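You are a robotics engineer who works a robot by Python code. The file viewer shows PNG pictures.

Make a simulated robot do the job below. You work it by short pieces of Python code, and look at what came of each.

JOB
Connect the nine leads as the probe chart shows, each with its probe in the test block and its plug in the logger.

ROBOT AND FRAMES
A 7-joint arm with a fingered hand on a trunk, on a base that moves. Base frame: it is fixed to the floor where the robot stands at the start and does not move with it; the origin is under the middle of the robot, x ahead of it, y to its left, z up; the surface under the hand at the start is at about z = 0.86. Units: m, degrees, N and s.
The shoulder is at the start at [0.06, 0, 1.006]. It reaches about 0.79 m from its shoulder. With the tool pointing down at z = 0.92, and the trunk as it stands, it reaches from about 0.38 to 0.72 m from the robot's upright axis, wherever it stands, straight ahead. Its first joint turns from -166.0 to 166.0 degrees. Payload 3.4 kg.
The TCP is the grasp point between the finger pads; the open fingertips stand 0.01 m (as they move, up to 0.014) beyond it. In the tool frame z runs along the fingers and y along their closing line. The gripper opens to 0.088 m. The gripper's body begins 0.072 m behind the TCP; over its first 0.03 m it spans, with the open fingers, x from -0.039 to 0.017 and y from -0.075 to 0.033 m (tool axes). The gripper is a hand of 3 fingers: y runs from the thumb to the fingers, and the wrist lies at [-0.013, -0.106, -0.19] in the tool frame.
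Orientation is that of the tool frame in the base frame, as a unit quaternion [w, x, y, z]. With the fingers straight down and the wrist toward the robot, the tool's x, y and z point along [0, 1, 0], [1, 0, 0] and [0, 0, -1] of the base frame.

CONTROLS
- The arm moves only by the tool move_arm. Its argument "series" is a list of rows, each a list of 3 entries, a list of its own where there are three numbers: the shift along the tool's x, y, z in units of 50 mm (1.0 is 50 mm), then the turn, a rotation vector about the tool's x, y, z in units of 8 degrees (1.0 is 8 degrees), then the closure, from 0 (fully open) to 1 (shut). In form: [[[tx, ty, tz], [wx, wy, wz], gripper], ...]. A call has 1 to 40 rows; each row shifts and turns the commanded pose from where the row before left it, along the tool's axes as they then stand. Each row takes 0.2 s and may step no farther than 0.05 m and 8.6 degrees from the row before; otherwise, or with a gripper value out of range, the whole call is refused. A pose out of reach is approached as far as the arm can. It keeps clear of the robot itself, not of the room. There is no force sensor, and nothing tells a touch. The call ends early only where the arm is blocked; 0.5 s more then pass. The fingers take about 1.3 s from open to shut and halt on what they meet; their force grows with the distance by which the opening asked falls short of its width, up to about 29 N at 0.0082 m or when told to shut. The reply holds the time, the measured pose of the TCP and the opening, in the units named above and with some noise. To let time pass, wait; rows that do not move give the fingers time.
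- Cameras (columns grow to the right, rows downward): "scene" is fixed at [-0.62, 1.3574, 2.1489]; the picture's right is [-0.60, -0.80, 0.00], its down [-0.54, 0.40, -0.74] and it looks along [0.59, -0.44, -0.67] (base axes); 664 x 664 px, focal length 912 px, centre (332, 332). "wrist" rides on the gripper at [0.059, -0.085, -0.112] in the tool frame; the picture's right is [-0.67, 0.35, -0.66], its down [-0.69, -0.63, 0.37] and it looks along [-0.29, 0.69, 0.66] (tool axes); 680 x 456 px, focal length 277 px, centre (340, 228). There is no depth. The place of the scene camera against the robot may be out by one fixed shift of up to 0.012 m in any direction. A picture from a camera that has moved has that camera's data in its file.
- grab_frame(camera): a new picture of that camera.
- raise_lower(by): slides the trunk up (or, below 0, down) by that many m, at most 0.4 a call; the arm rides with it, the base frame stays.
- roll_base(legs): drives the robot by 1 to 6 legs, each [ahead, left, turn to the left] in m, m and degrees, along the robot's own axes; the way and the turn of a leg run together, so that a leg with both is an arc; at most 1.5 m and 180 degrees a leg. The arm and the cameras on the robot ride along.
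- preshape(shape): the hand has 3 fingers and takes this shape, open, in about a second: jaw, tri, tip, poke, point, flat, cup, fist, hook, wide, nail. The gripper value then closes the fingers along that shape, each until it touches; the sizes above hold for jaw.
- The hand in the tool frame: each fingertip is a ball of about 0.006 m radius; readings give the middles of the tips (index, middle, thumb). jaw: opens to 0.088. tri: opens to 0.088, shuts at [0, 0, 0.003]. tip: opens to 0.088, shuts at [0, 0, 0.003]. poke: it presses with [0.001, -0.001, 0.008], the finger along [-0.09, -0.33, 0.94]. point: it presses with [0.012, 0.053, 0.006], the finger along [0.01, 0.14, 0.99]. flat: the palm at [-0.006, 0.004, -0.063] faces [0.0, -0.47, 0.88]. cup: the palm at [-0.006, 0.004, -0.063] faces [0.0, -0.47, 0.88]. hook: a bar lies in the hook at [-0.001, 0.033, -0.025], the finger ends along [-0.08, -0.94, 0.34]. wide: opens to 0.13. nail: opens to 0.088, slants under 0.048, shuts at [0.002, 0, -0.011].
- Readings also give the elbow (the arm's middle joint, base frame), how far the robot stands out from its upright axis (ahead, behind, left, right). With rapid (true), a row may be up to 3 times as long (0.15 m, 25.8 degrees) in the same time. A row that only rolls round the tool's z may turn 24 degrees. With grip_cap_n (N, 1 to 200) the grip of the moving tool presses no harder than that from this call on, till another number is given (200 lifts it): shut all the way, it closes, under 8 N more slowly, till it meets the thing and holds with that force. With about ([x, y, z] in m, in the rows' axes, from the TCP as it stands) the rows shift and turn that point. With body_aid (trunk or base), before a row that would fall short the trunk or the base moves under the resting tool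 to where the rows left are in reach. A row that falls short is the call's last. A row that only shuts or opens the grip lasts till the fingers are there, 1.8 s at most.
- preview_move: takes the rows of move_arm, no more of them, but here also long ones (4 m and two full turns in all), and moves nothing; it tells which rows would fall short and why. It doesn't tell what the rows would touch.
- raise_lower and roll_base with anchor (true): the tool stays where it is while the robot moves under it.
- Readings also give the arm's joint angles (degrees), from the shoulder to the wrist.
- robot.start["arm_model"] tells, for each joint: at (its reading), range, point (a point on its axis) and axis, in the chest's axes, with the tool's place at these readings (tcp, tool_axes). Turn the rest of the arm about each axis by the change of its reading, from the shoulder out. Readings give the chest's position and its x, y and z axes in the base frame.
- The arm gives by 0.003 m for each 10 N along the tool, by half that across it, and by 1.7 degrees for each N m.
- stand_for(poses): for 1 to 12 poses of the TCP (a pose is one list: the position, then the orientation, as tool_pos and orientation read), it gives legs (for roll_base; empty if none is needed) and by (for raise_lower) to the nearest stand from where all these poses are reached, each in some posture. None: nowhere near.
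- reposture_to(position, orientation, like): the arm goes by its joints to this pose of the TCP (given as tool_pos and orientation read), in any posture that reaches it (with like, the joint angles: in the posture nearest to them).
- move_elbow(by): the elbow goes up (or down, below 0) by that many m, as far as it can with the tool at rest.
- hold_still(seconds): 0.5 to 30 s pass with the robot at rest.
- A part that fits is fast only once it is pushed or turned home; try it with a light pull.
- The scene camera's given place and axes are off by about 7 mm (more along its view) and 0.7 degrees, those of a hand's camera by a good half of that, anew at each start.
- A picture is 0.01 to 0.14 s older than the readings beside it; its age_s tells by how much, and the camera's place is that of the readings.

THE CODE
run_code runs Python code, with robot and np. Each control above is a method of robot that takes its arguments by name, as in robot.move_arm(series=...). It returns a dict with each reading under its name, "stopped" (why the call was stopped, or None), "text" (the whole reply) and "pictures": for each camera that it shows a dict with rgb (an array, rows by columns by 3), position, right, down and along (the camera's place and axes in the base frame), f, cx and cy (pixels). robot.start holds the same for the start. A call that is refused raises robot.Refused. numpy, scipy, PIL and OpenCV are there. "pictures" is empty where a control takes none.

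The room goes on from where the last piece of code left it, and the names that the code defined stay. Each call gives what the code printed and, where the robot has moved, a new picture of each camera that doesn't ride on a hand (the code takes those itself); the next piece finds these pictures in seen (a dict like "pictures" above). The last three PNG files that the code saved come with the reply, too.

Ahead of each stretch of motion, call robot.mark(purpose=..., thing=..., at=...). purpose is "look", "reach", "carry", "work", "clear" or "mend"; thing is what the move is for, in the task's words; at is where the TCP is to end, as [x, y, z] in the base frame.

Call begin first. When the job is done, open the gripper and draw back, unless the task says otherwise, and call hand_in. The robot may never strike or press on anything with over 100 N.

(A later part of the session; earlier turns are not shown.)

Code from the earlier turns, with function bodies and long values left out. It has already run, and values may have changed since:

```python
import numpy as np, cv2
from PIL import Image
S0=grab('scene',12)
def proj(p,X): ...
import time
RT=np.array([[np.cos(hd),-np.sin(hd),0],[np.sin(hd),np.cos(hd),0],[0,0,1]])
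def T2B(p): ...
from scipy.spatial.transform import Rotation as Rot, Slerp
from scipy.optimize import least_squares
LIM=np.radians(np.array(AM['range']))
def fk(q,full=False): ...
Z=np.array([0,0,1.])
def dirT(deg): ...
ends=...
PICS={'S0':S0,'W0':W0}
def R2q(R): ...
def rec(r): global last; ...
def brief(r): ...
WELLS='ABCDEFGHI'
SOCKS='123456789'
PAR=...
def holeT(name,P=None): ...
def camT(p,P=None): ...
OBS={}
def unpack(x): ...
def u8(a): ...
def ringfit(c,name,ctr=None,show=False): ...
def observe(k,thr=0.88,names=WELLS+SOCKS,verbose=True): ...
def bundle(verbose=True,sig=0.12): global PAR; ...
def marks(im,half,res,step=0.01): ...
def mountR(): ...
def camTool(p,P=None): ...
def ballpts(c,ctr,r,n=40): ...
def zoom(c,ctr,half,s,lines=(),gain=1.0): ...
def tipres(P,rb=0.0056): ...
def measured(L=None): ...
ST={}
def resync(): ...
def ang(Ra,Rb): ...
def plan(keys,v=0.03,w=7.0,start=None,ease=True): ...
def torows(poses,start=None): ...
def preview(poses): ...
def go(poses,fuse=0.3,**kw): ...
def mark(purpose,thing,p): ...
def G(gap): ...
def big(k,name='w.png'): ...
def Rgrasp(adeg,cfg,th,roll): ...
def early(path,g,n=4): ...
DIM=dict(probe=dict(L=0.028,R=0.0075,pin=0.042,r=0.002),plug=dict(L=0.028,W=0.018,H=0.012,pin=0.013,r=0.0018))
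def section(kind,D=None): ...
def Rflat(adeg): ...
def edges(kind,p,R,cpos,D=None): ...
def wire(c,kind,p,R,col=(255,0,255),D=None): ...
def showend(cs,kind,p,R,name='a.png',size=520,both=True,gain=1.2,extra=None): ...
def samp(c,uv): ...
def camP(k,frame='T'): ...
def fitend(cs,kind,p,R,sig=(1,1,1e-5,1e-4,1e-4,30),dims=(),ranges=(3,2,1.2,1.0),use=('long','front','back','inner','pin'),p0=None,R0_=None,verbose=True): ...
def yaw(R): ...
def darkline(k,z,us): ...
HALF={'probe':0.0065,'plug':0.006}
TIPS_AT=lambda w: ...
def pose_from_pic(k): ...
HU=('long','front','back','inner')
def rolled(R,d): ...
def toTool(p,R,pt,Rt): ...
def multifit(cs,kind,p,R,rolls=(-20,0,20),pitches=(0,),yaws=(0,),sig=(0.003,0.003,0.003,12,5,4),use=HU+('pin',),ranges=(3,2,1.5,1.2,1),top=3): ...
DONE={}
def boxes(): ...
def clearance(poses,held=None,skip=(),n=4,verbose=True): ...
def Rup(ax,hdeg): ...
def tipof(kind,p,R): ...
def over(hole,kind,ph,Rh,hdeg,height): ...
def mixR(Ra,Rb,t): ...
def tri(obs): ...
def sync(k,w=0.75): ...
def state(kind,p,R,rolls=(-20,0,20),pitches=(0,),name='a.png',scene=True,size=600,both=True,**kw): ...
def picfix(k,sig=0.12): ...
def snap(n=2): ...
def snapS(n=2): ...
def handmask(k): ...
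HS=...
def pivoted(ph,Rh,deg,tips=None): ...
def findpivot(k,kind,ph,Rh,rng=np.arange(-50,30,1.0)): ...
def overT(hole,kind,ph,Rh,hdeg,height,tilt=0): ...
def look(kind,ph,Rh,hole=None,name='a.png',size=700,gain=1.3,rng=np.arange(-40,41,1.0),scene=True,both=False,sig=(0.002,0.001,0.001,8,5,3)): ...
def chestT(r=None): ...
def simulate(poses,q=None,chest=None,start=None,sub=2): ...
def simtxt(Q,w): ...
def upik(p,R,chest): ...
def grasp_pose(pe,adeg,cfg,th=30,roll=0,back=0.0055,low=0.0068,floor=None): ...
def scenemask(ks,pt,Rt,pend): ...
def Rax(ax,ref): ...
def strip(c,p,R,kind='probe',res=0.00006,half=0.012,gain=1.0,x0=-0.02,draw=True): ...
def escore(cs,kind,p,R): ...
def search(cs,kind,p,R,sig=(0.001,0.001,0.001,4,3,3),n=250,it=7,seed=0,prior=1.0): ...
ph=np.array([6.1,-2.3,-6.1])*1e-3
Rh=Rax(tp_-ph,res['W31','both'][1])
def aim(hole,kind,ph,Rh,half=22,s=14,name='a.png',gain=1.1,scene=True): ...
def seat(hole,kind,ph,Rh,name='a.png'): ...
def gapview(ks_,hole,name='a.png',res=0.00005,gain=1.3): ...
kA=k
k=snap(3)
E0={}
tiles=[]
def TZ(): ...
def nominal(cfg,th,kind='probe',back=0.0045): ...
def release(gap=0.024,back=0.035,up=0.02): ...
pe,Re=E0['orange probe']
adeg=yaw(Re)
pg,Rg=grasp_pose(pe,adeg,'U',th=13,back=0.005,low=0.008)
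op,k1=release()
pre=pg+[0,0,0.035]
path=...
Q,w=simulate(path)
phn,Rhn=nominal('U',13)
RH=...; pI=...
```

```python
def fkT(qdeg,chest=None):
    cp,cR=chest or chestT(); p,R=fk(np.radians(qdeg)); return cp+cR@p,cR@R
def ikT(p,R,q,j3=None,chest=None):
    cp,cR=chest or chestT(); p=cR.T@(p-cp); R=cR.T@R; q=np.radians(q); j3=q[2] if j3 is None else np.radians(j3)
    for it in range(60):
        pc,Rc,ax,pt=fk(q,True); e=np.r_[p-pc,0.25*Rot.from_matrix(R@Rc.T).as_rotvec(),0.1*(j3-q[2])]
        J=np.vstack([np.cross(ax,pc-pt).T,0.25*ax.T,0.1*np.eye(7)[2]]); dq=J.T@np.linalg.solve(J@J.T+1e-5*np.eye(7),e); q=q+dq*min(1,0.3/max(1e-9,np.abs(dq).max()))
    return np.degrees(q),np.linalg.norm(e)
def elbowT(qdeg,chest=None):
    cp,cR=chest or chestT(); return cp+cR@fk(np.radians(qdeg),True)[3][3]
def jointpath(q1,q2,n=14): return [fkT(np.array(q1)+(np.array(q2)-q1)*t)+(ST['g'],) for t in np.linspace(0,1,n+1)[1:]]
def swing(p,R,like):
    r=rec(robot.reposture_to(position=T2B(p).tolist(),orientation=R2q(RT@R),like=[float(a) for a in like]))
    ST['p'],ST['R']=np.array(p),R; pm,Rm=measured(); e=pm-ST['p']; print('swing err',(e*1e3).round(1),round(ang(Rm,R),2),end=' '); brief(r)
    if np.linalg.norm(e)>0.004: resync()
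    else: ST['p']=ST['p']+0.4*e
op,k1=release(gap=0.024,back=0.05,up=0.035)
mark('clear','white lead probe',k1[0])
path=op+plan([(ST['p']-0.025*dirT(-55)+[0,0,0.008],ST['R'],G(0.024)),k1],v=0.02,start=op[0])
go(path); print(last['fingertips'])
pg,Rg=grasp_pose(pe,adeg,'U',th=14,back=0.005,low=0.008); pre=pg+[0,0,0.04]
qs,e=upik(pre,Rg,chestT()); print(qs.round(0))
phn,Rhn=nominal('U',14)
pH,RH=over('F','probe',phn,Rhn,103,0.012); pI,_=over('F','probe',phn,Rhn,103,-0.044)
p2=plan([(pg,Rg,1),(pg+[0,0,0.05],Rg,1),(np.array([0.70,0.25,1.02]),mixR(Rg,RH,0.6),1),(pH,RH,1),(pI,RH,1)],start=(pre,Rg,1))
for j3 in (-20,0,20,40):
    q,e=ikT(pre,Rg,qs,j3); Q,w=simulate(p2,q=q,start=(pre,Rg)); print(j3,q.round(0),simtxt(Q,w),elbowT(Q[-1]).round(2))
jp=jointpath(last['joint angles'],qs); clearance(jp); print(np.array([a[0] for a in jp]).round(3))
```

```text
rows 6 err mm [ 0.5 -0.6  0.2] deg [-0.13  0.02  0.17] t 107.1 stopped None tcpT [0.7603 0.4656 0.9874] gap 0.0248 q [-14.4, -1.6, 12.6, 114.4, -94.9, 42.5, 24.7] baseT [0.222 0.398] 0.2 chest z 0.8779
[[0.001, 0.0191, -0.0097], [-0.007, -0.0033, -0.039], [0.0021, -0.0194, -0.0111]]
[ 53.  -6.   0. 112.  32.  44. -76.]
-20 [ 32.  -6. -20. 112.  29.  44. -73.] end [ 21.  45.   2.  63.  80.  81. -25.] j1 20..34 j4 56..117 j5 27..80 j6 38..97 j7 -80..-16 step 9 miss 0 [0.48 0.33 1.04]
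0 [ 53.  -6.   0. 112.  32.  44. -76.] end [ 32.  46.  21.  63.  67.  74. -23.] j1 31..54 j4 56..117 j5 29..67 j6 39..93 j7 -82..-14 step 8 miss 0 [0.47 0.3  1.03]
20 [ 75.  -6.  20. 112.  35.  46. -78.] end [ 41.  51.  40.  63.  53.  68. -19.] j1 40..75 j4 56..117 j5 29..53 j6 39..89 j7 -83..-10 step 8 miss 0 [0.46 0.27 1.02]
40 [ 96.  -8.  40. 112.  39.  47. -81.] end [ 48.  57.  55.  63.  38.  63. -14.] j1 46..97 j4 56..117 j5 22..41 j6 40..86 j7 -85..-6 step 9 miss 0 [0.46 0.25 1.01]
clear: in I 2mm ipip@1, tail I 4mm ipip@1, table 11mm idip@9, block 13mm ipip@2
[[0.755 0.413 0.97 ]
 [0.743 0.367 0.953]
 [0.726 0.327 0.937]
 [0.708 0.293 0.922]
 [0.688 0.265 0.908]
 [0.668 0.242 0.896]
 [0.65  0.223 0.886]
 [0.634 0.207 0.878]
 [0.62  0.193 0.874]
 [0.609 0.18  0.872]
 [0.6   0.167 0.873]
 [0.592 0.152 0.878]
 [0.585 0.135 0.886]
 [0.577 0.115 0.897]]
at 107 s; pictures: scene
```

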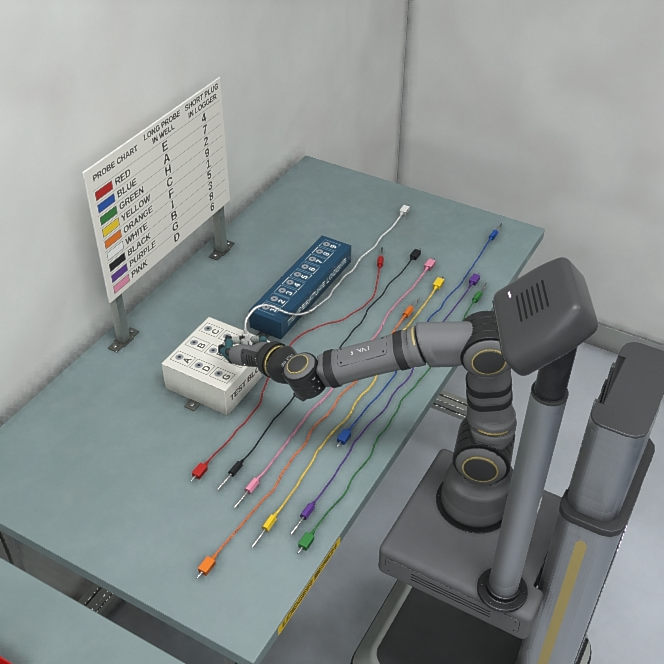

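```python
KEEP=[]
_boxes=boxes
def boxes(): return _boxes()+KEEP
def quickclear(poses,held=None,skip=()):
    S=HS
    if held is not None:
        kind,ph,Rh=held; D=DIM[kind]; S=np.vstack([S]+[np.r_[ph+Rh[:,0]*d,r] for d,r in [(0,0.008),(0.014+D['pin']/2,0.002),(0.012+D['pin'],0.002)]])
    B=[b for b in boxes() if b[0] not in skip]; lo=np.array([b[1] for b in B]); hi=np.array([b[2] for b in B])
    C=np.array([p+S[:,:3]@R.T for p,R,g in poses])[:,:,None,:]
    return (np.linalg.norm(np.maximum(np.maximum(lo-C,C-hi),0),axis=3)-S[None,:,3,None]).min((1,2))
def jcost(Q,j3=0,w3=0.15):
    m=np.minimum(Q-np.degrees(LIM[:,0]),np.degrees(LIM[:,1])-Q).min(0)
    return np.clip([10,10,10,4,14,10,8]-m,0,None).sum()*0.6+np.clip(12-Q[:,5].min(),0,None)*0.6+w3*max(0,abs(Q[-1,2]-j3)-8)+0.5*max(0,np.abs(np.diff(Q,axis=0)).max()-15)+0.3*max(0,np.abs(Q[:,1]).max()-58)
def route(first,vias,lastk,j3=0,w3=0.15,held=None,v=0.035,w=7.5,n=160,need=0.02,sig=0.025,seed=0,after=None,start=None,q=None):
    """first and lastk are fixed keys; the vias between them (p, share of the turn) are tuned"""
    rs=np.random.RandomState(seed); s0=start or (ST['p'],ST['R'],ST['g']); Ra=first[-1][1] if first else s0[1]; Rb=lastk[0][1]; m=len(vias)
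    x0=np.array([np.r_[p,t,0,0,0] for p,t in vias]); sc=np.tile([sig,sig,sig*0.7,0.1,0.1,0.1,0.1],(m,1))
    def build(x): return plan(first+[(a[:3],Rot.from_rotvec(a[4:]).as_matrix()@mixR(Ra,Rb,float(np.clip(a[3],0,1))),None) for a in x]+lastk,v=v,w=w,start=s0)
    def cost(x):
        P=build(x); Q,miss=simulate(P+(after or []),sub=1,q=q,start=s0); cl=quickclear(P,held); i=np.arange(len(P)); req=np.minimum(need,np.minimum(cl[0]+0.006*i,cl[-1]+0.006*i[::-1])-0.001)
        pts=np.array([s0[0]]+[a[0] for a in P]); L=np.linalg.norm(np.diff(pts,axis=0),axis=1).sum(); bend=np.linalg.norm(np.diff(pts,2,axis=0),axis=1).sum()
        return 0.5*len(P)+25*L+40*bend+jcost(Q,j3,w3)+1500*np.clip(req-cl,0,None).max()+max(0,miss-0.002)*500+3*np.abs(x[:,4:]).sum()
    x=x0.copy(); c=cost(x); s=1.0
    for i in range(n):
        y=x+sc*s*rs.randn(m,7)*(rs.rand(m,7)<0.4); cy=cost(y)
        if cy<c: x,c=y,cy; s=min(1.5,s*1.15)
        else: s=max(0.25,s*0.985)
    P=build(x); Q,miss=simulate(P+(after or []),q=q,start=s0); print('route',len(P),'rows cost',round(c,1),'vias',x[:,:4].round(3).tolist()); print(simtxt(Q,miss),'elbow',elbowT(Q[-1]).round(2)); return P,Q
KEEP[:]=[('white arc',np.array([0.745,0.27,0]),np.array([0.80,0.425,1.01]))]
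t0=time.time()
path,Q=route([],[(np.array([0.69,0.42,1.02]),0.3),(np.array([0.64,0.15,1.0]),0.8)],[(pre,Rg,G(0.022))],j3=-15,w3=0.3,n=250); print(time.time()-t0)
clearance(path); print(np.array([a[0] for a in path]).round(3)); print(Q.round(0))
```

```text
route 17 rows cost 27.5 vias [[0.758, 0.403, 1.049, 0.252], [0.654, 0.196, 0.998, 0.704]]
end [ 31.  -6. -21. 112.  28.  43. -73.] j1 -14..31 j4 70..112 j5 -89..28 j6 43..78 j7 -73..20 step 12 miss 0 elbow [0.28 0.39 1.14]
17.67739224433899
clear: white arc 20mm ipip@9, table 40mm itip@16, tail I 45mm itip@0, in I 47mm itip@0
[[0.76  0.461 0.997]
 [0.76  0.446 1.02 ]
 [0.759 0.428 1.039]
 [0.758 0.405 1.049]
 [0.754 0.38  1.048]
 [0.745 0.354 1.045]
 [0.733 0.327 1.04 ]
 [0.719 0.299 1.034]
 [0.703 0.271 1.026]
 [0.686 0.243 1.018]
 [0.668 0.216 1.008]
 [0.65  0.191 0.995]
 [0.633 0.169 0.978]
 [0.616 0.15  0.956]
 [0.599 0.134 0.931]
 [0.582 0.12  0.906]
 [0.577 0.115 0.897]]
[[-14.  -2.  13. 111. -89.  44.  20.]
 [-14.  -1.  12. 104. -77.  47.  11.]
 [-13.  -0.  10.  97. -67.  51.   4.]
 [-11.   1.   9.  90. -57.  55.  -3.]
 [ -8.   3.   6.  85. -48.  57. -10.]
 [ -5.   3.   4.  81. -38.  61. -17.]
 [ -1.   4.   2.  78. -29.  64. -24.]
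 [  3.   6.  -1.  75. -20.  69. -31.]
 [  7.   7.  -3.  72. -12.  73. -37.]
 [ 12.   9.  -6.  70.  -6.  76. -42.]
 [ 16.   9.  -8.  71.  -1.  78. -46.]
 [ 20.   7. -10.  75.   3.  76. -50.]
 [ 23.   4. -12.  82.   7.  70. -53.]
 [ 26.   1. -14.  91.  12.  63. -57.]
 [ 29.  -2. -17. 100.  17.  55. -62.]
 [ 31.  -5. -20. 109.  25.  47. -69.]
 [ 31.  -6. -21. 112.  28.  43. -73.]]
at 107 s; pictures: none, as the robot has not moved
```

```python
mark('reach','orange lead probe',pg)
go(path); print(last['fingertips'])
def locate(kind,pe,adeg,scene=True,name='a.png',floor=None,size=560,use=HU):
    k=snap(3); observe(k,verbose=False,thr=0.92)
    if sum(a==k for a,b in OBS)>=3: picfix(k)
    z=(TZ() if floor is None else floor)+HALF[kind]; pt,Rt=pose_from_pic(k); cw=camP(k); ks=snapS(3); cs=camP(ks)
    best=None
    for dy in (-2,0,2):
        p,R=fitend([cw],kind,np.r_[pe[:2],z],Rflat(adeg+dy),use=use,ranges=(4,3,2,1.2,1),sig=(0.004,0.004,1e-5,1e-4,1e-4,4),verbose=False); s=escore([cw],kind,p,R)
        if best is None or s>best[0]: best=(s,p,R)
    s,p,R=best
    print(k,'rings',sum(a==k for a,b in OBS),'pic-cmd',((pt-ST['p'])*1e3).round(1),'end',p.round(4),round(yaw(R),1),'moved',((p-pe)[:2]*1e3).round(1),round(yaw(R)-adeg,1),'score',round(s))
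    showend([cw,cs],kind,p,R,name=name,size=size,gain=1.1)
    ST['p']=0.6*pt+0.4*ST['p'] if 'dT' not in PICS[k] else 0.8*pt+0.2*ST['p']
    return k,p+(ST['p']-pt)*[1,1,0],yaw(R)
k,pe,adeg=locate('probe',pe,adeg); big(k)
```

```text
rows 17 err mm [ 0.3  0.6 -0.2] deg [ 0.06  0.16 -0.12] t 111.6 stopped None tcpT [0.5771 0.1156 0.8974] gap 0.0223 q [31.2, -5.8, -20.9, 112.1, 28.2, 43.5, -72.8] baseT [0.222 0.398] 0.2 chest z 0.8782
[[0.0022, 0.0166, -0.0106], [-0.0068, -0.0038, -0.0391], [0.0026, -0.0183, -0.0108]]
W39 rings 0 pic-cmd [ 0.3  0.9 -0.8] end [0.5766 0.1156 0.8661] -90.6 moved [0.2 1.6] -0.9 score 151
at 112 s; pictures: scene, a.png, w.png
```

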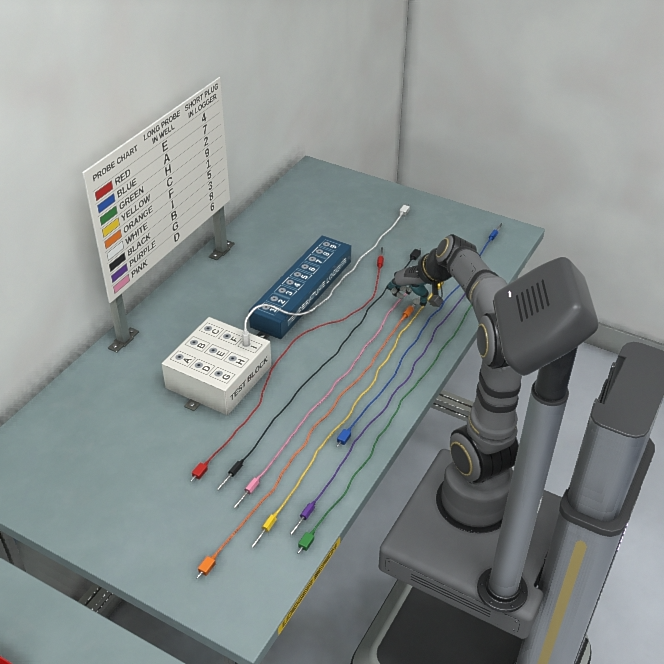

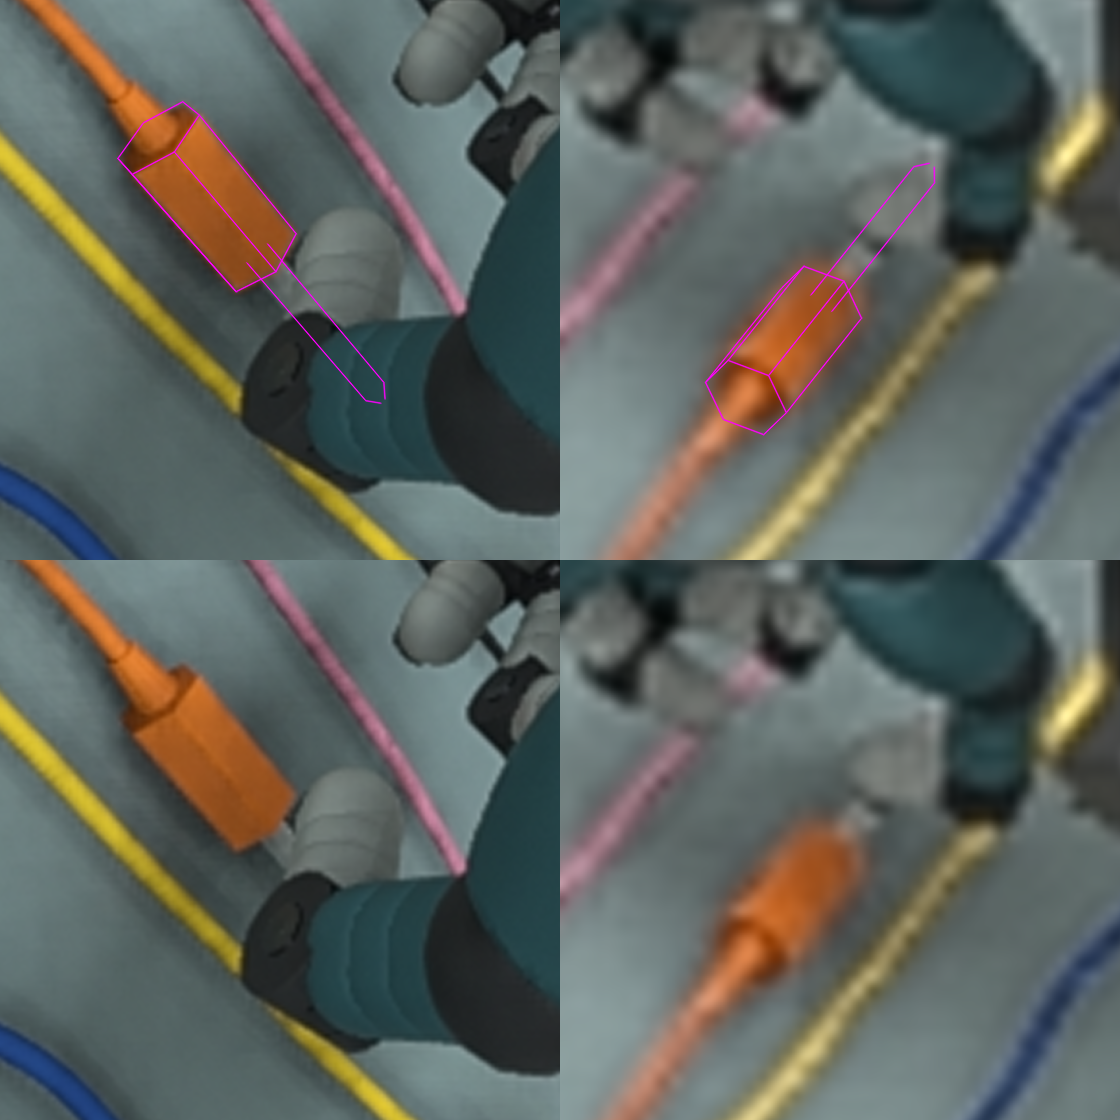

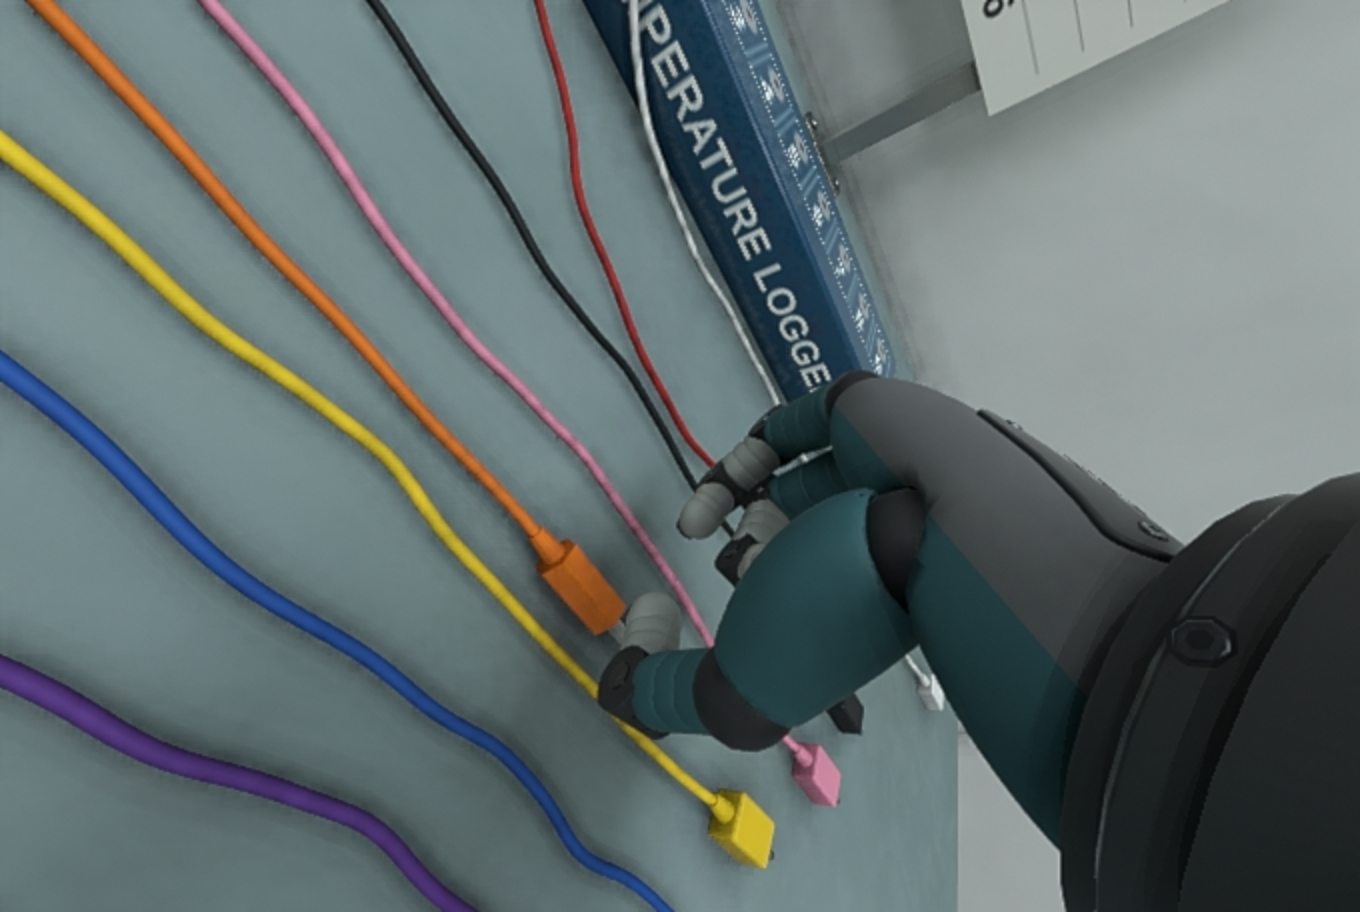

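```python
def pick(kind,thing,pe,adeg,cfg,th=14,roll=-2,back=0.005,low=0.008,floor=None,lift=0.022,force=15):
    pg,Rg=grasp_pose(pe,adeg,cfg,th=th,roll=roll,back=back,low=low,floor=floor)
    path=plan([(pg+[0,0,0.014],Rg,None),(pg+[0,0,0.003],Rg,None),(pg,Rg,None)],v=0.014)
    if not go(path+[(pg,Rg,1.0)],fuse=0,grip_cap_n=5): return None
    print('shut:',last['fingertips'])
    if last['finger_gap']<0.005: print('nothing in the pinch'); return None
    mark('carry',thing,pg+[0,0,lift])
    go([(pg+[0,0,0.002],Rg,1.0),(pg+[0,0,0.007],Rg,1.0)]+plan([(pg+[0,0,lift],Rg,1.0)],v=0.008,start=(pg+[0,0,0.007],Rg,1.0),ease=False),fuse=0.2,grip_cap_n=force); print('lifted:',last['fingertips'])
    return pg,Rg
def held(kind,ph,Rh,hole=None,name='a.png',scene=True,sig=(0.0015,0.001,0.0015,6,6,3),n=160,it=6,size=560,gain=1.2,pre=True):
    k=snap(3); ks=snapS(4); observe(k,verbose=False,thr=0.9,names=[h for h in WELLS+SOCKS if h!=hole and h not in DONE])
    nr=sum(a==k for a,b in OBS)
    if nr>=2: picfix(k)
    else:
        pm=0.5*(ST['p']+measured()[0]); PICS[k]['dT']=0.6*(pm-pose_from_pic(k)[0])
    pt,Rt=pose_from_pic(k); cw=camP(k); cs=scenemask(ks,pt,Rt,pt+Rt@ph); cams=[cw,cs] if scene else [cw]
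    if pre:
        rng=np.arange(-24,25,1.5); sc=[escore(cams,kind,pt+Rt@a,Rt@b)-0.01*d*d for d,(a,b) in ((d,pivoted(ph,Rh,d)) for d in rng)]; ph,Rh=pivoted(ph,Rh,rng[int(np.argmax(sc))])
    out=[search(cams,kind,pt+Rt@ph,Rt@Rh,sig=sig,n=n,it=it,seed=s) for s in (0,1)]
    for p5,R5,s in out:
        a,b=toTool(p5,R5,pt,Rt); print('  in hand',(a*1e3).round(1),b[:,0].round(3),'tip',(tipof(kind,a,b)*1e3).round(1),'score',round(s))
    p5,R5,s=max(out,key=lambda t:t[2]); a,b=toTool(p5,R5,pt,Rt)
    print(k,ks,'rings',nr,'pic-cmd',((pt-ST['p'])*1e3).round(1),'axis',R5[:,0].round(3),('tip - hole %s'%((tipof(kind,p5,R5)-holeT(hole))*1e3).round(1)) if hole else '')
    res=0.00007 if kind=='probe' else 0.00006
    Image.fromarray(np.vstack([strip(c,p5,R5,kind,res=res,half=0.011,gain=gain,draw=d,x0=-0.024) for c,d in [(cw,True),(cw,False),(cs,True),(cs,False)]])).save(name)
    return k,ks,a,b
g=pick('probe','orange lead probe',pe,adeg,'U')
k,ks,ph,Rh=held('probe',*nominal('U',14)); big(k)
```

```text
rows 6 err mm [-0.5 -0.8  1.3] deg [-0.01 -0.16  0.17] t 114.2 stopped None tcpT [0.5759 0.1148 0.8586] gap 0.0107 q [30.7, -3.2, -21.1, 116.5, 30.4, 38.0, -75.8] baseT [0.222 0.398] 0.2 chest z 0.8782
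shut: [[0.0025, 0.0089, -0.0113], [-0.0069, -0.0026, -0.0434], [0.0022, -0.0145, -0.0115]]
rows 4 err mm [-0.3  0.2 -0.6] deg [-0.02 -0.19  0.21] t 115.4 stopped None tcpT [0.5763 0.1165 0.8788] gap 0.0073 q [30.8, -4.7, -20.7, 113.9, 27.3, 41.2, -72.2] baseT [0.222 0.398] 0.2 chest z 0.8782
lifted: [[0.0051, 0.0077, -0.0102], [-0.0069, -0.0025, -0.0487], [0.0011, -0.0122, -0.0119]]
  in hand [-3.4 -1.2 -8.2] [-0.994 -0.001 -0.11 ] tip [-59.   -1.2 -14.3] score 50
  in hand [-3.7 -1.  -8. ] [-0.998  0.055 -0.025] tip [-59.6   2.1  -9.4] score 54
W40 S29 rings 0 pic-cmd [-0.1  0.3 -0.4] axis [ 0.057 -0.963  0.263]
at 115 s; pictures: scene, a.png, w.png
```

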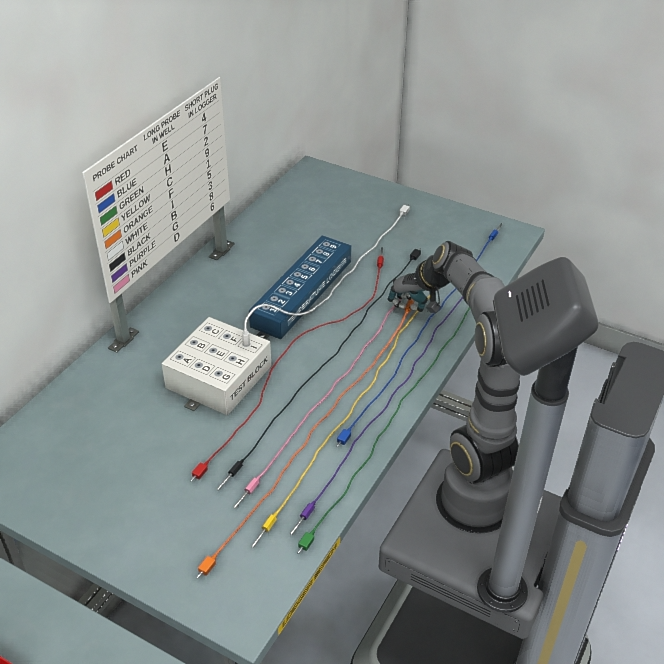

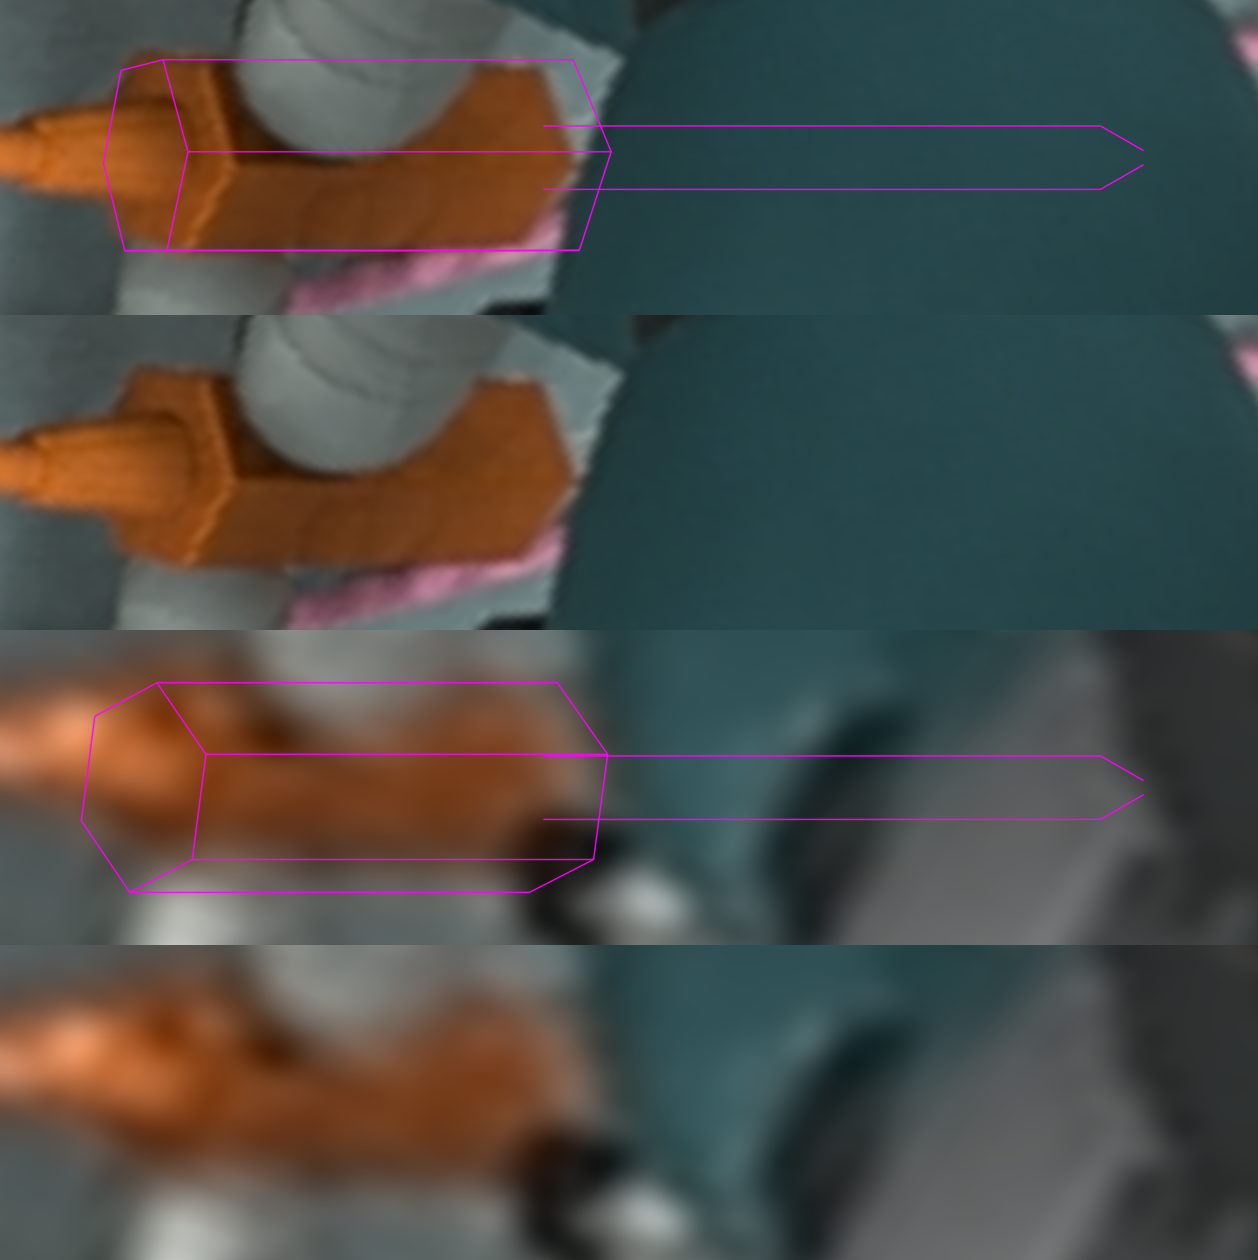

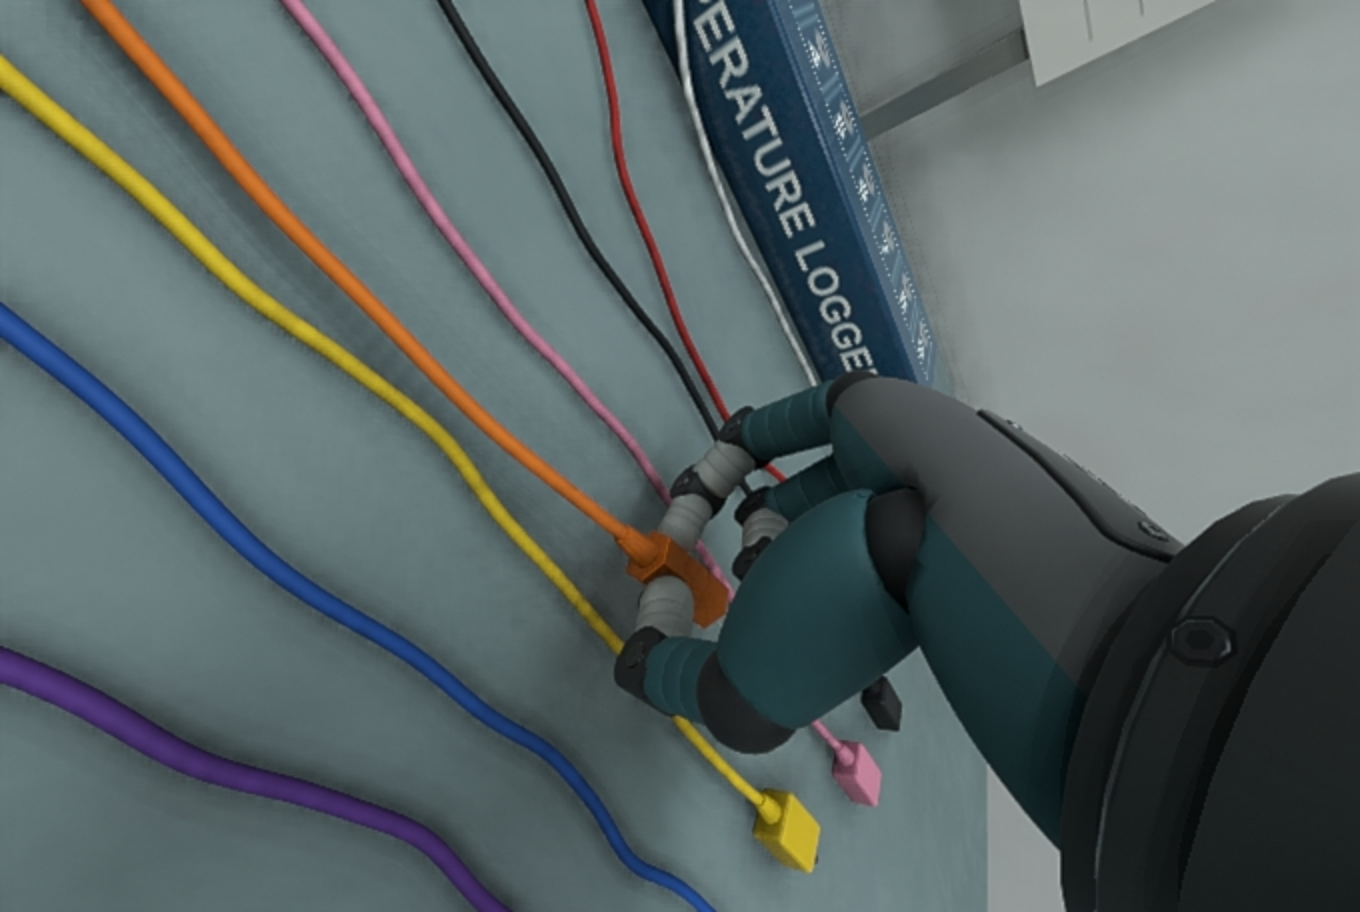

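```python
import time
k=snap(4); big(k); ks=snapS(4)
Image.fromarray(PICS[ks]['rgb']).resize((1328,1328),Image.BICUBIC).save('s.png')
print(k,ks,last['fingertips'],ph,Rh)
phn,Rhn=nominal('U',14); print(phn,Rhn)
c=camTool(PICS[k])
ctr=proj(c,phn)
Image.fromarray(np.hstack([zoom(c,ctr,60,6,wire(c,'probe',phn,Rhn),1.2),zoom(c,ctr,60,6,(),1.2)])).save('a.png')
```

```text
W41 S30 [[0.0051, 0.0077, -0.0102], [-0.0069, -0.0025, -0.0487], [0.0011, -0.0122, -0.0119]] [-0.00368741 -0.00097204 -0.00800612] [[-0.99815782  0.05830446  0.01677972]
 [ 0.05532296  0.98820693 -0.14278105]
 [-0.0249066  -0.14158972 -0.98961205]]
[-0.00164057 -0.001      -0.00630046] [[-0.97029573  0.         -0.2419219 ]
 [ 0.          1.          0.        ]
 [ 0.2419219   0.         -0.97029573]]
at 115 s; pictures: w.png, s.png, a.png
```

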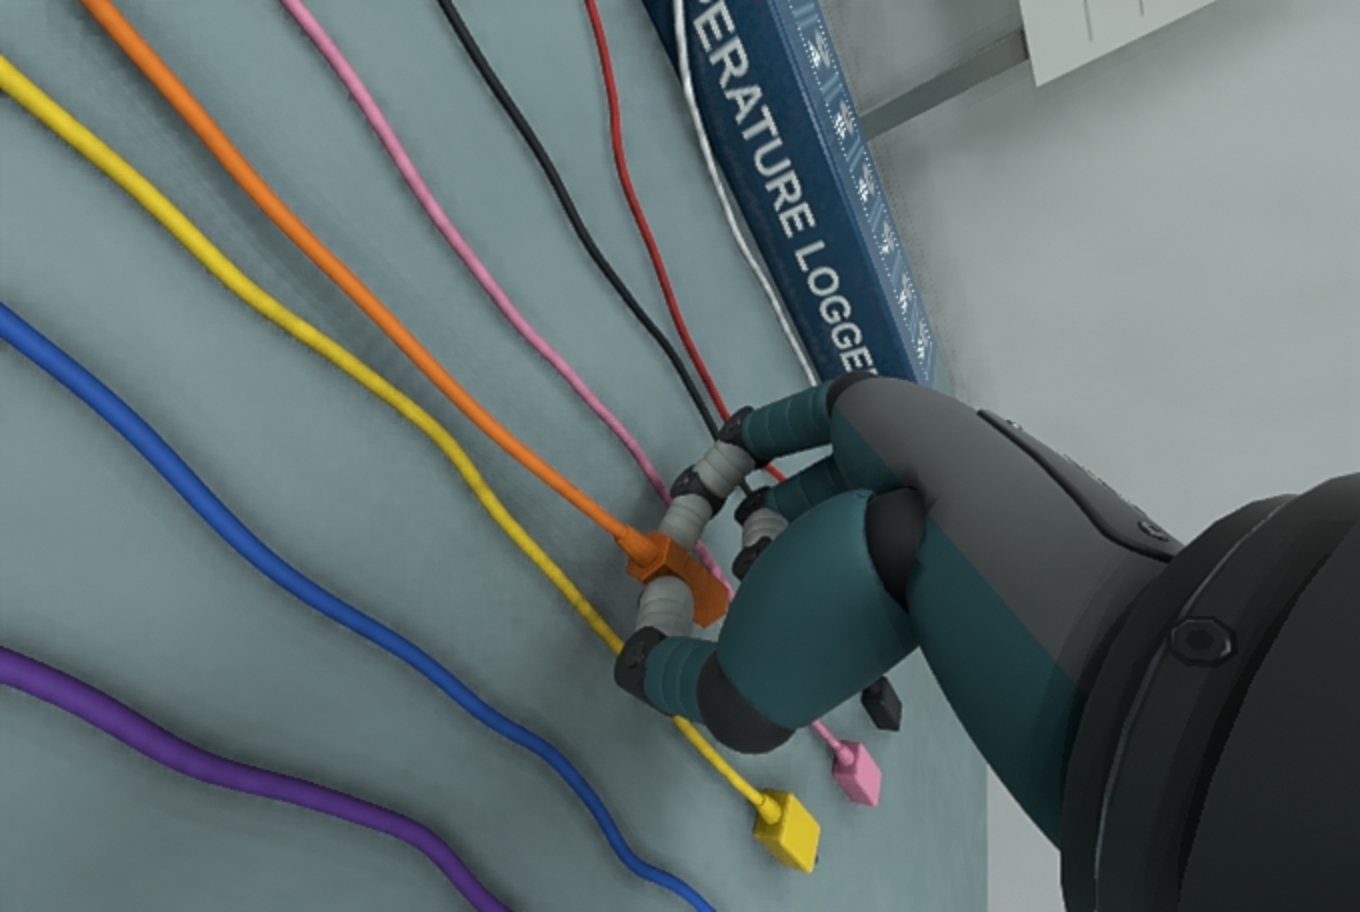

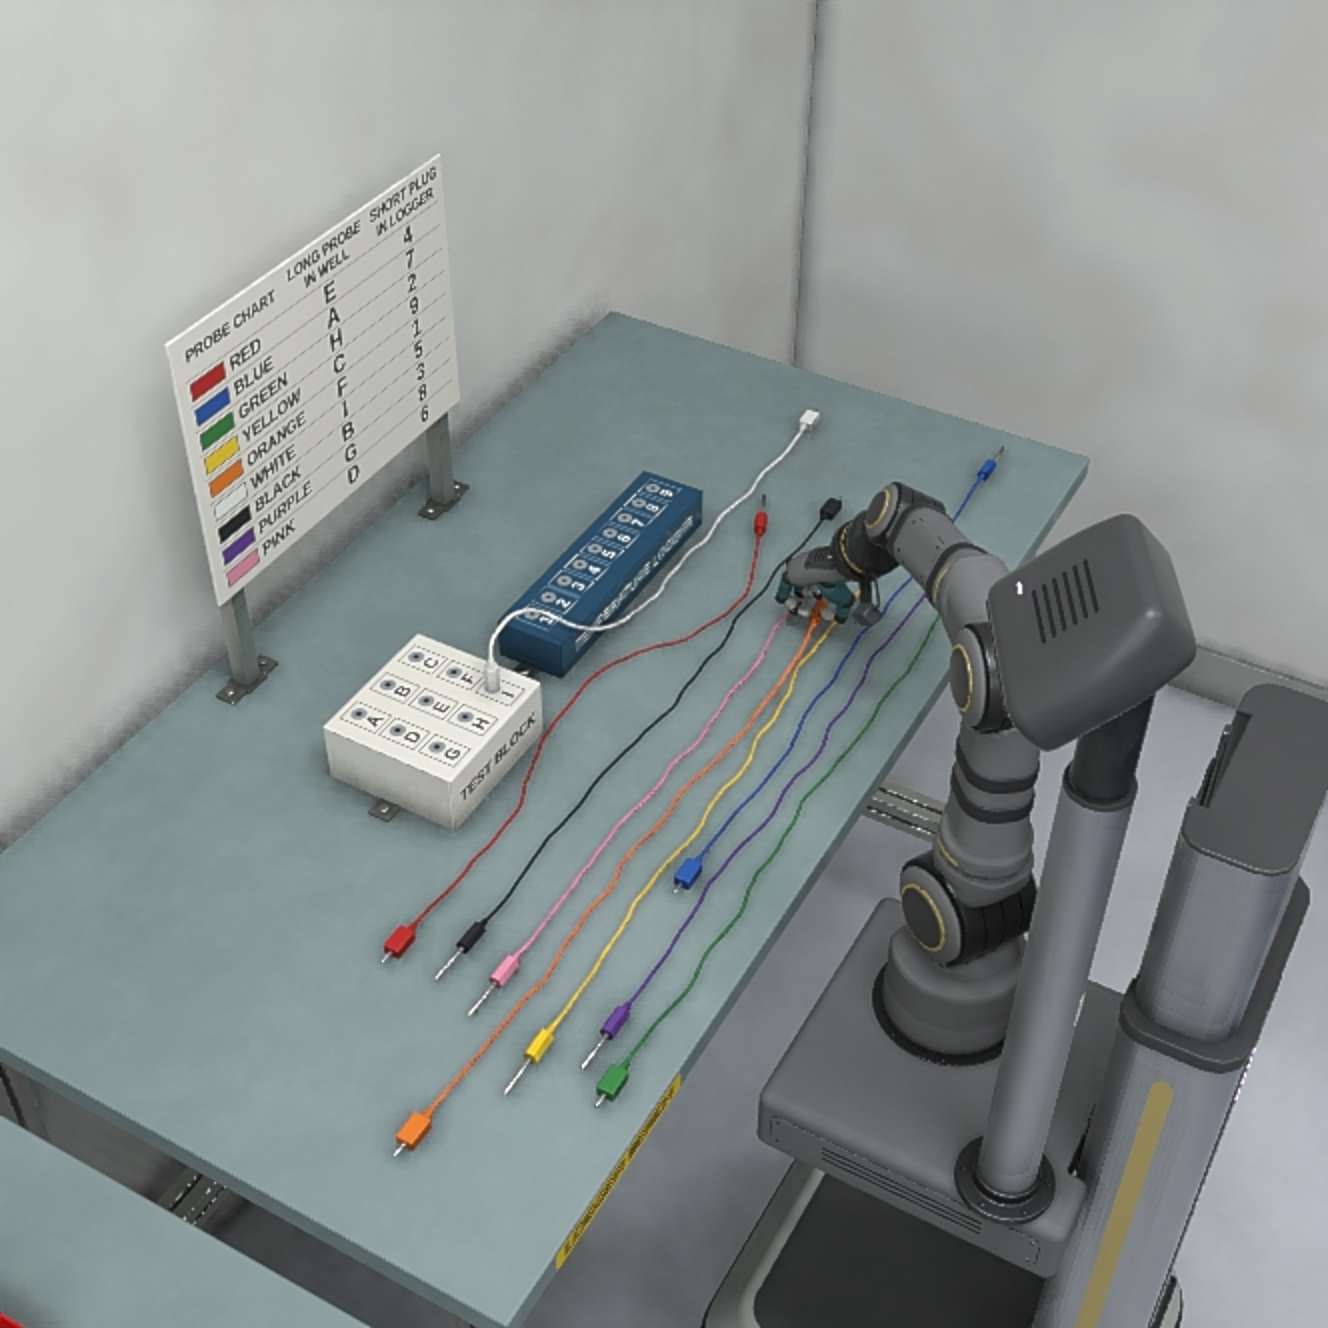

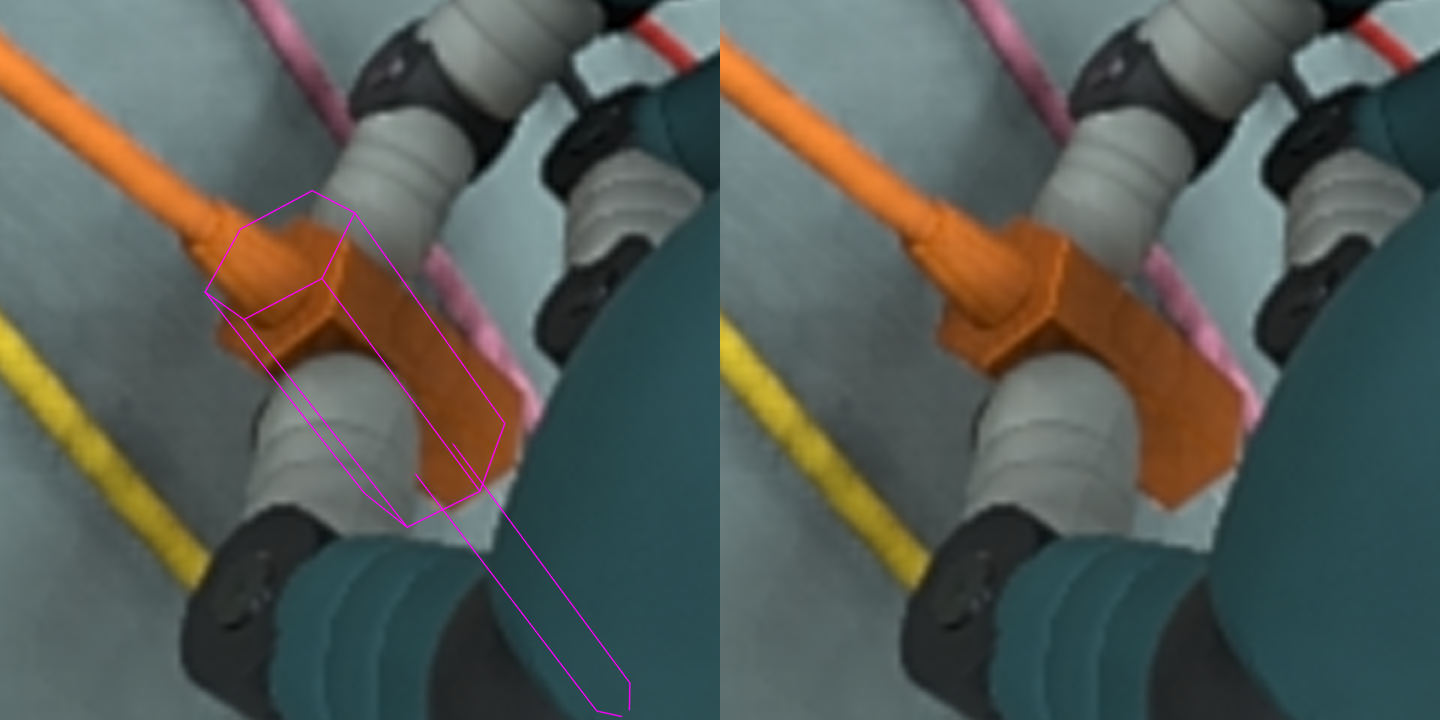

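```python
def pnp_hex(c,back,front,ph,Rh,kind='probe',sigp=0.003):
    """corner pixels in their order round the section; tries every numbering"""
    S=section(kind); n=len(S); L=DIM[kind]['L']/2; out=[]
    for s in (1,-1):
        for o in range(n):
            X=[np.r_[-L,S[(o+s*i)%n]] for i in back]+[np.r_[L,S[(o+s*i)%n]] for i in front]; X=np.array(X); U=np.array(list(back.values())+list(front.values()))
            def f(x):
                R=Rh@Rot.from_rotvec(x[3:]).as_matrix(); p=ph+x[:3]*1e-3
                return np.r_[((proj(c,p+X@R.T)-U)/0.5).ravel(),x[:3]*1e-3/sigp,x[3:]/0.4]
            r=least_squares(f,np.zeros(6)); out.append((r.cost,ph+r.x[:3]*1e-3,Rh@Rot.from_rotvec(r.x[3:]).as_matrix()))
    out.sort(key=lambda t:t[0]); print([round(o[0],1) for o in out[:3]]); return out[0][1:]
zz=lambda x,y: ctr-60+(np.array([x,y])+0.5)/6
a,b=pnp_hex(c,{0:zz(310,218),1:zz(345,240),2:zz(335,313),3:zz(265,370),4:zz(217,335)},{1:zz(522,400),2:zz(520,460),3:zz(452,512)},phn,Rhn)
print((a*1e3).round(1),b.round(3))
cw=camP(k,'tool')
a2,b2,s=search([cw],'probe',a,b,sig=(0.001,0.001,0.001,4,3,3),n=200)
print((a2*1e3).round(1),b2[:,0].round(3),s, escore([cw],'probe',a,b))
Image.fromarray(np.hstack([zoom(c,ctr,60,6,wire(c,'probe',a,b),1.2),zoom(c,ctr,60,6,wire(c,'probe',a2,b2),1.2)])).save('a.png')
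```

```text
[np.float64(14.8), np.float64(17.8), np.float64(18.6)]
[-4.8  1.1 -4.7] [[-0.962  0.203 -0.18 ]
 [ 0.196  0.979  0.059]
 [ 0.188  0.022 -0.982]]
[-4.3  0.7 -4.8] [-0.957  0.204  0.204] 65.05510455285639 41.18573663611801
at 115 s; pictures: a.png
```

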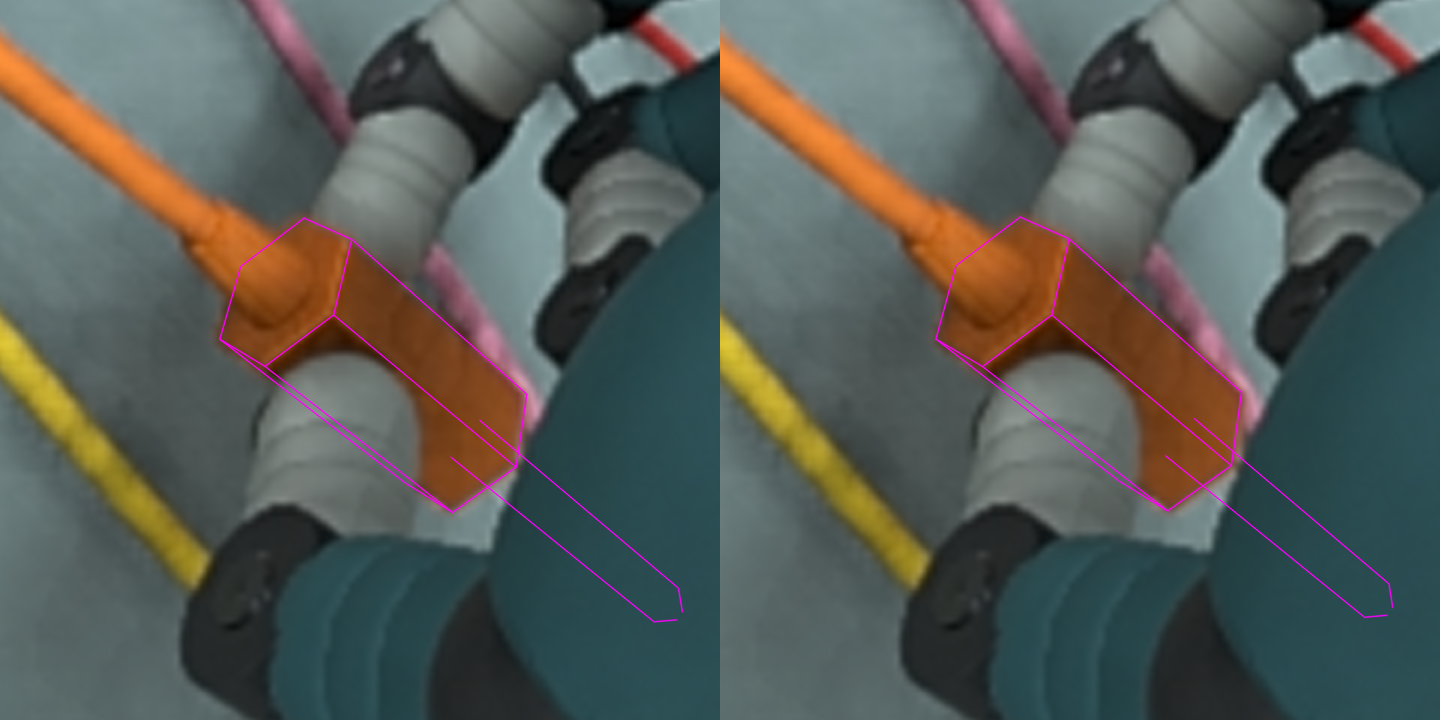

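```python
v=a2-c['position']; v/=np.linalg.norm(v)
ph,Rh=a2-v*0.001,b2
print((ph*1e3).round(1))
for h in (95,100,105,110):
    p,R=over('F','probe',ph,Rh,h,-0.042)
    print(h,upik(p,R,chestT())[0].round(0)); clearance([(p,R,1)],n=5)
hF=105
pH,RH=over('F','probe',ph,Rh,hF,0.012)
p0=ST['p']
path,Q=route([],[(p0+[0.02,0.03,0.08],0.2),(np.array([0.72,0.28,1.08]),0.75)],[(pH+[-0.005,-0.005,0.05],RH,None),(pH,RH,None)],held=('probe',ph,Rh),v=0.035,w=7,n=200,need=0.015,after=[(pH-[0,0,0.03],RH,1),(pH-[0,0,0.06],RH,1)])
clearance(path,held=('probe',ph,Rh),n=6)
for p,R,g in path: print(p.round(3),tipof('probe',p+R@ph,R@Rh).round(3))
preview(path);
```

```text
[-3.8  0.2 -5.5]
95 [ 19.  36.   0.  74.  79.  72. -14.]
clear: white arc -38mm flange2@0, in I 1mm tip_@0, block 2mm mpip@0, tail I 7mm tip_@0, logger 23mm flange@0
100 [ 19.  40.   0.  67.  76.  77. -12.]
clear: white arc -38mm flange2@0, block 2mm mpip@0, in I 3mm tip_@0, tail I 9mm tip_@0, logger 23mm flange@0
105 [ 19.  46.   0.  58.  75.  82. -10.]
clear: white arc -38mm flange2@0, block 2mm mpip@0, in I 6mm tip_@0, tail I 12mm tip_@0, logger 23mm flange@0
110 [19. 52.  0. 48. 73. 88. -7.]
clear: white arc -34mm flange2@0, block 2mm mpip@0, in I 9mm tip_@0, tail I 15mm tip_@0, logger 23mm flange@0
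route 17 rows cost 27.3 vias [[0.633, 0.185, 0.969, 0.166], [0.731, 0.303, 1.08, 0.624]]
end [ 21.  46.   3.  59.  73.  81. -11.] j1 20..31 j4 32..111 j5 25..73 j6 45..104 j7 -68..9 step 11 miss 0 elbow [0.48 0.33 1.04]
clear: white arc -22mm flange@16, block 12mm pin@16, table 22mm body@0, in I 36mm pin@15, tail I 39mm tip_@16, logger 77mm flange@16
[0.583 0.125 0.891] [0.595 0.067 0.896]
[0.598 0.143 0.916] [0.61  0.085 0.916]
[0.613 0.161 0.941] [0.625 0.104 0.934]
[0.629 0.181 0.964] [0.641 0.125 0.952]
[0.646 0.2   0.988] [0.656 0.146 0.969]
[0.662 0.219 1.012] [0.671 0.167 0.987]
[0.678 0.238 1.036] [0.686 0.188 1.005]
[0.695 0.257 1.058] [0.702 0.212 1.021]
[0.712 0.278 1.073] [0.718 0.238 1.031]
[0.731 0.302 1.08 ] [0.736 0.266 1.033]
[0.75  0.328 1.079] [0.754 0.298 1.028]
[0.769 0.355 1.076] [0.772 0.332 1.022]
[0.788 0.383 1.071] [0.79  0.366 1.015]
[0.807 0.411 1.064] [0.809 0.4   1.006]
[0.824 0.433 1.046] [0.825 0.427 0.988]
[0.828 0.437 1.012] [0.829 0.431 0.954]
[0.828 0.437 1.   ] [0.829 0.431 0.942]
preview 17 rows: every row is in reach
fingertips at the last pose, as now bent (base frame): [[0.589, 0.734, 1.006], [0.605, 0.695, 1.004], [0.575, 0.72, 1.007]]
at 115 s; pictures: scene
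```

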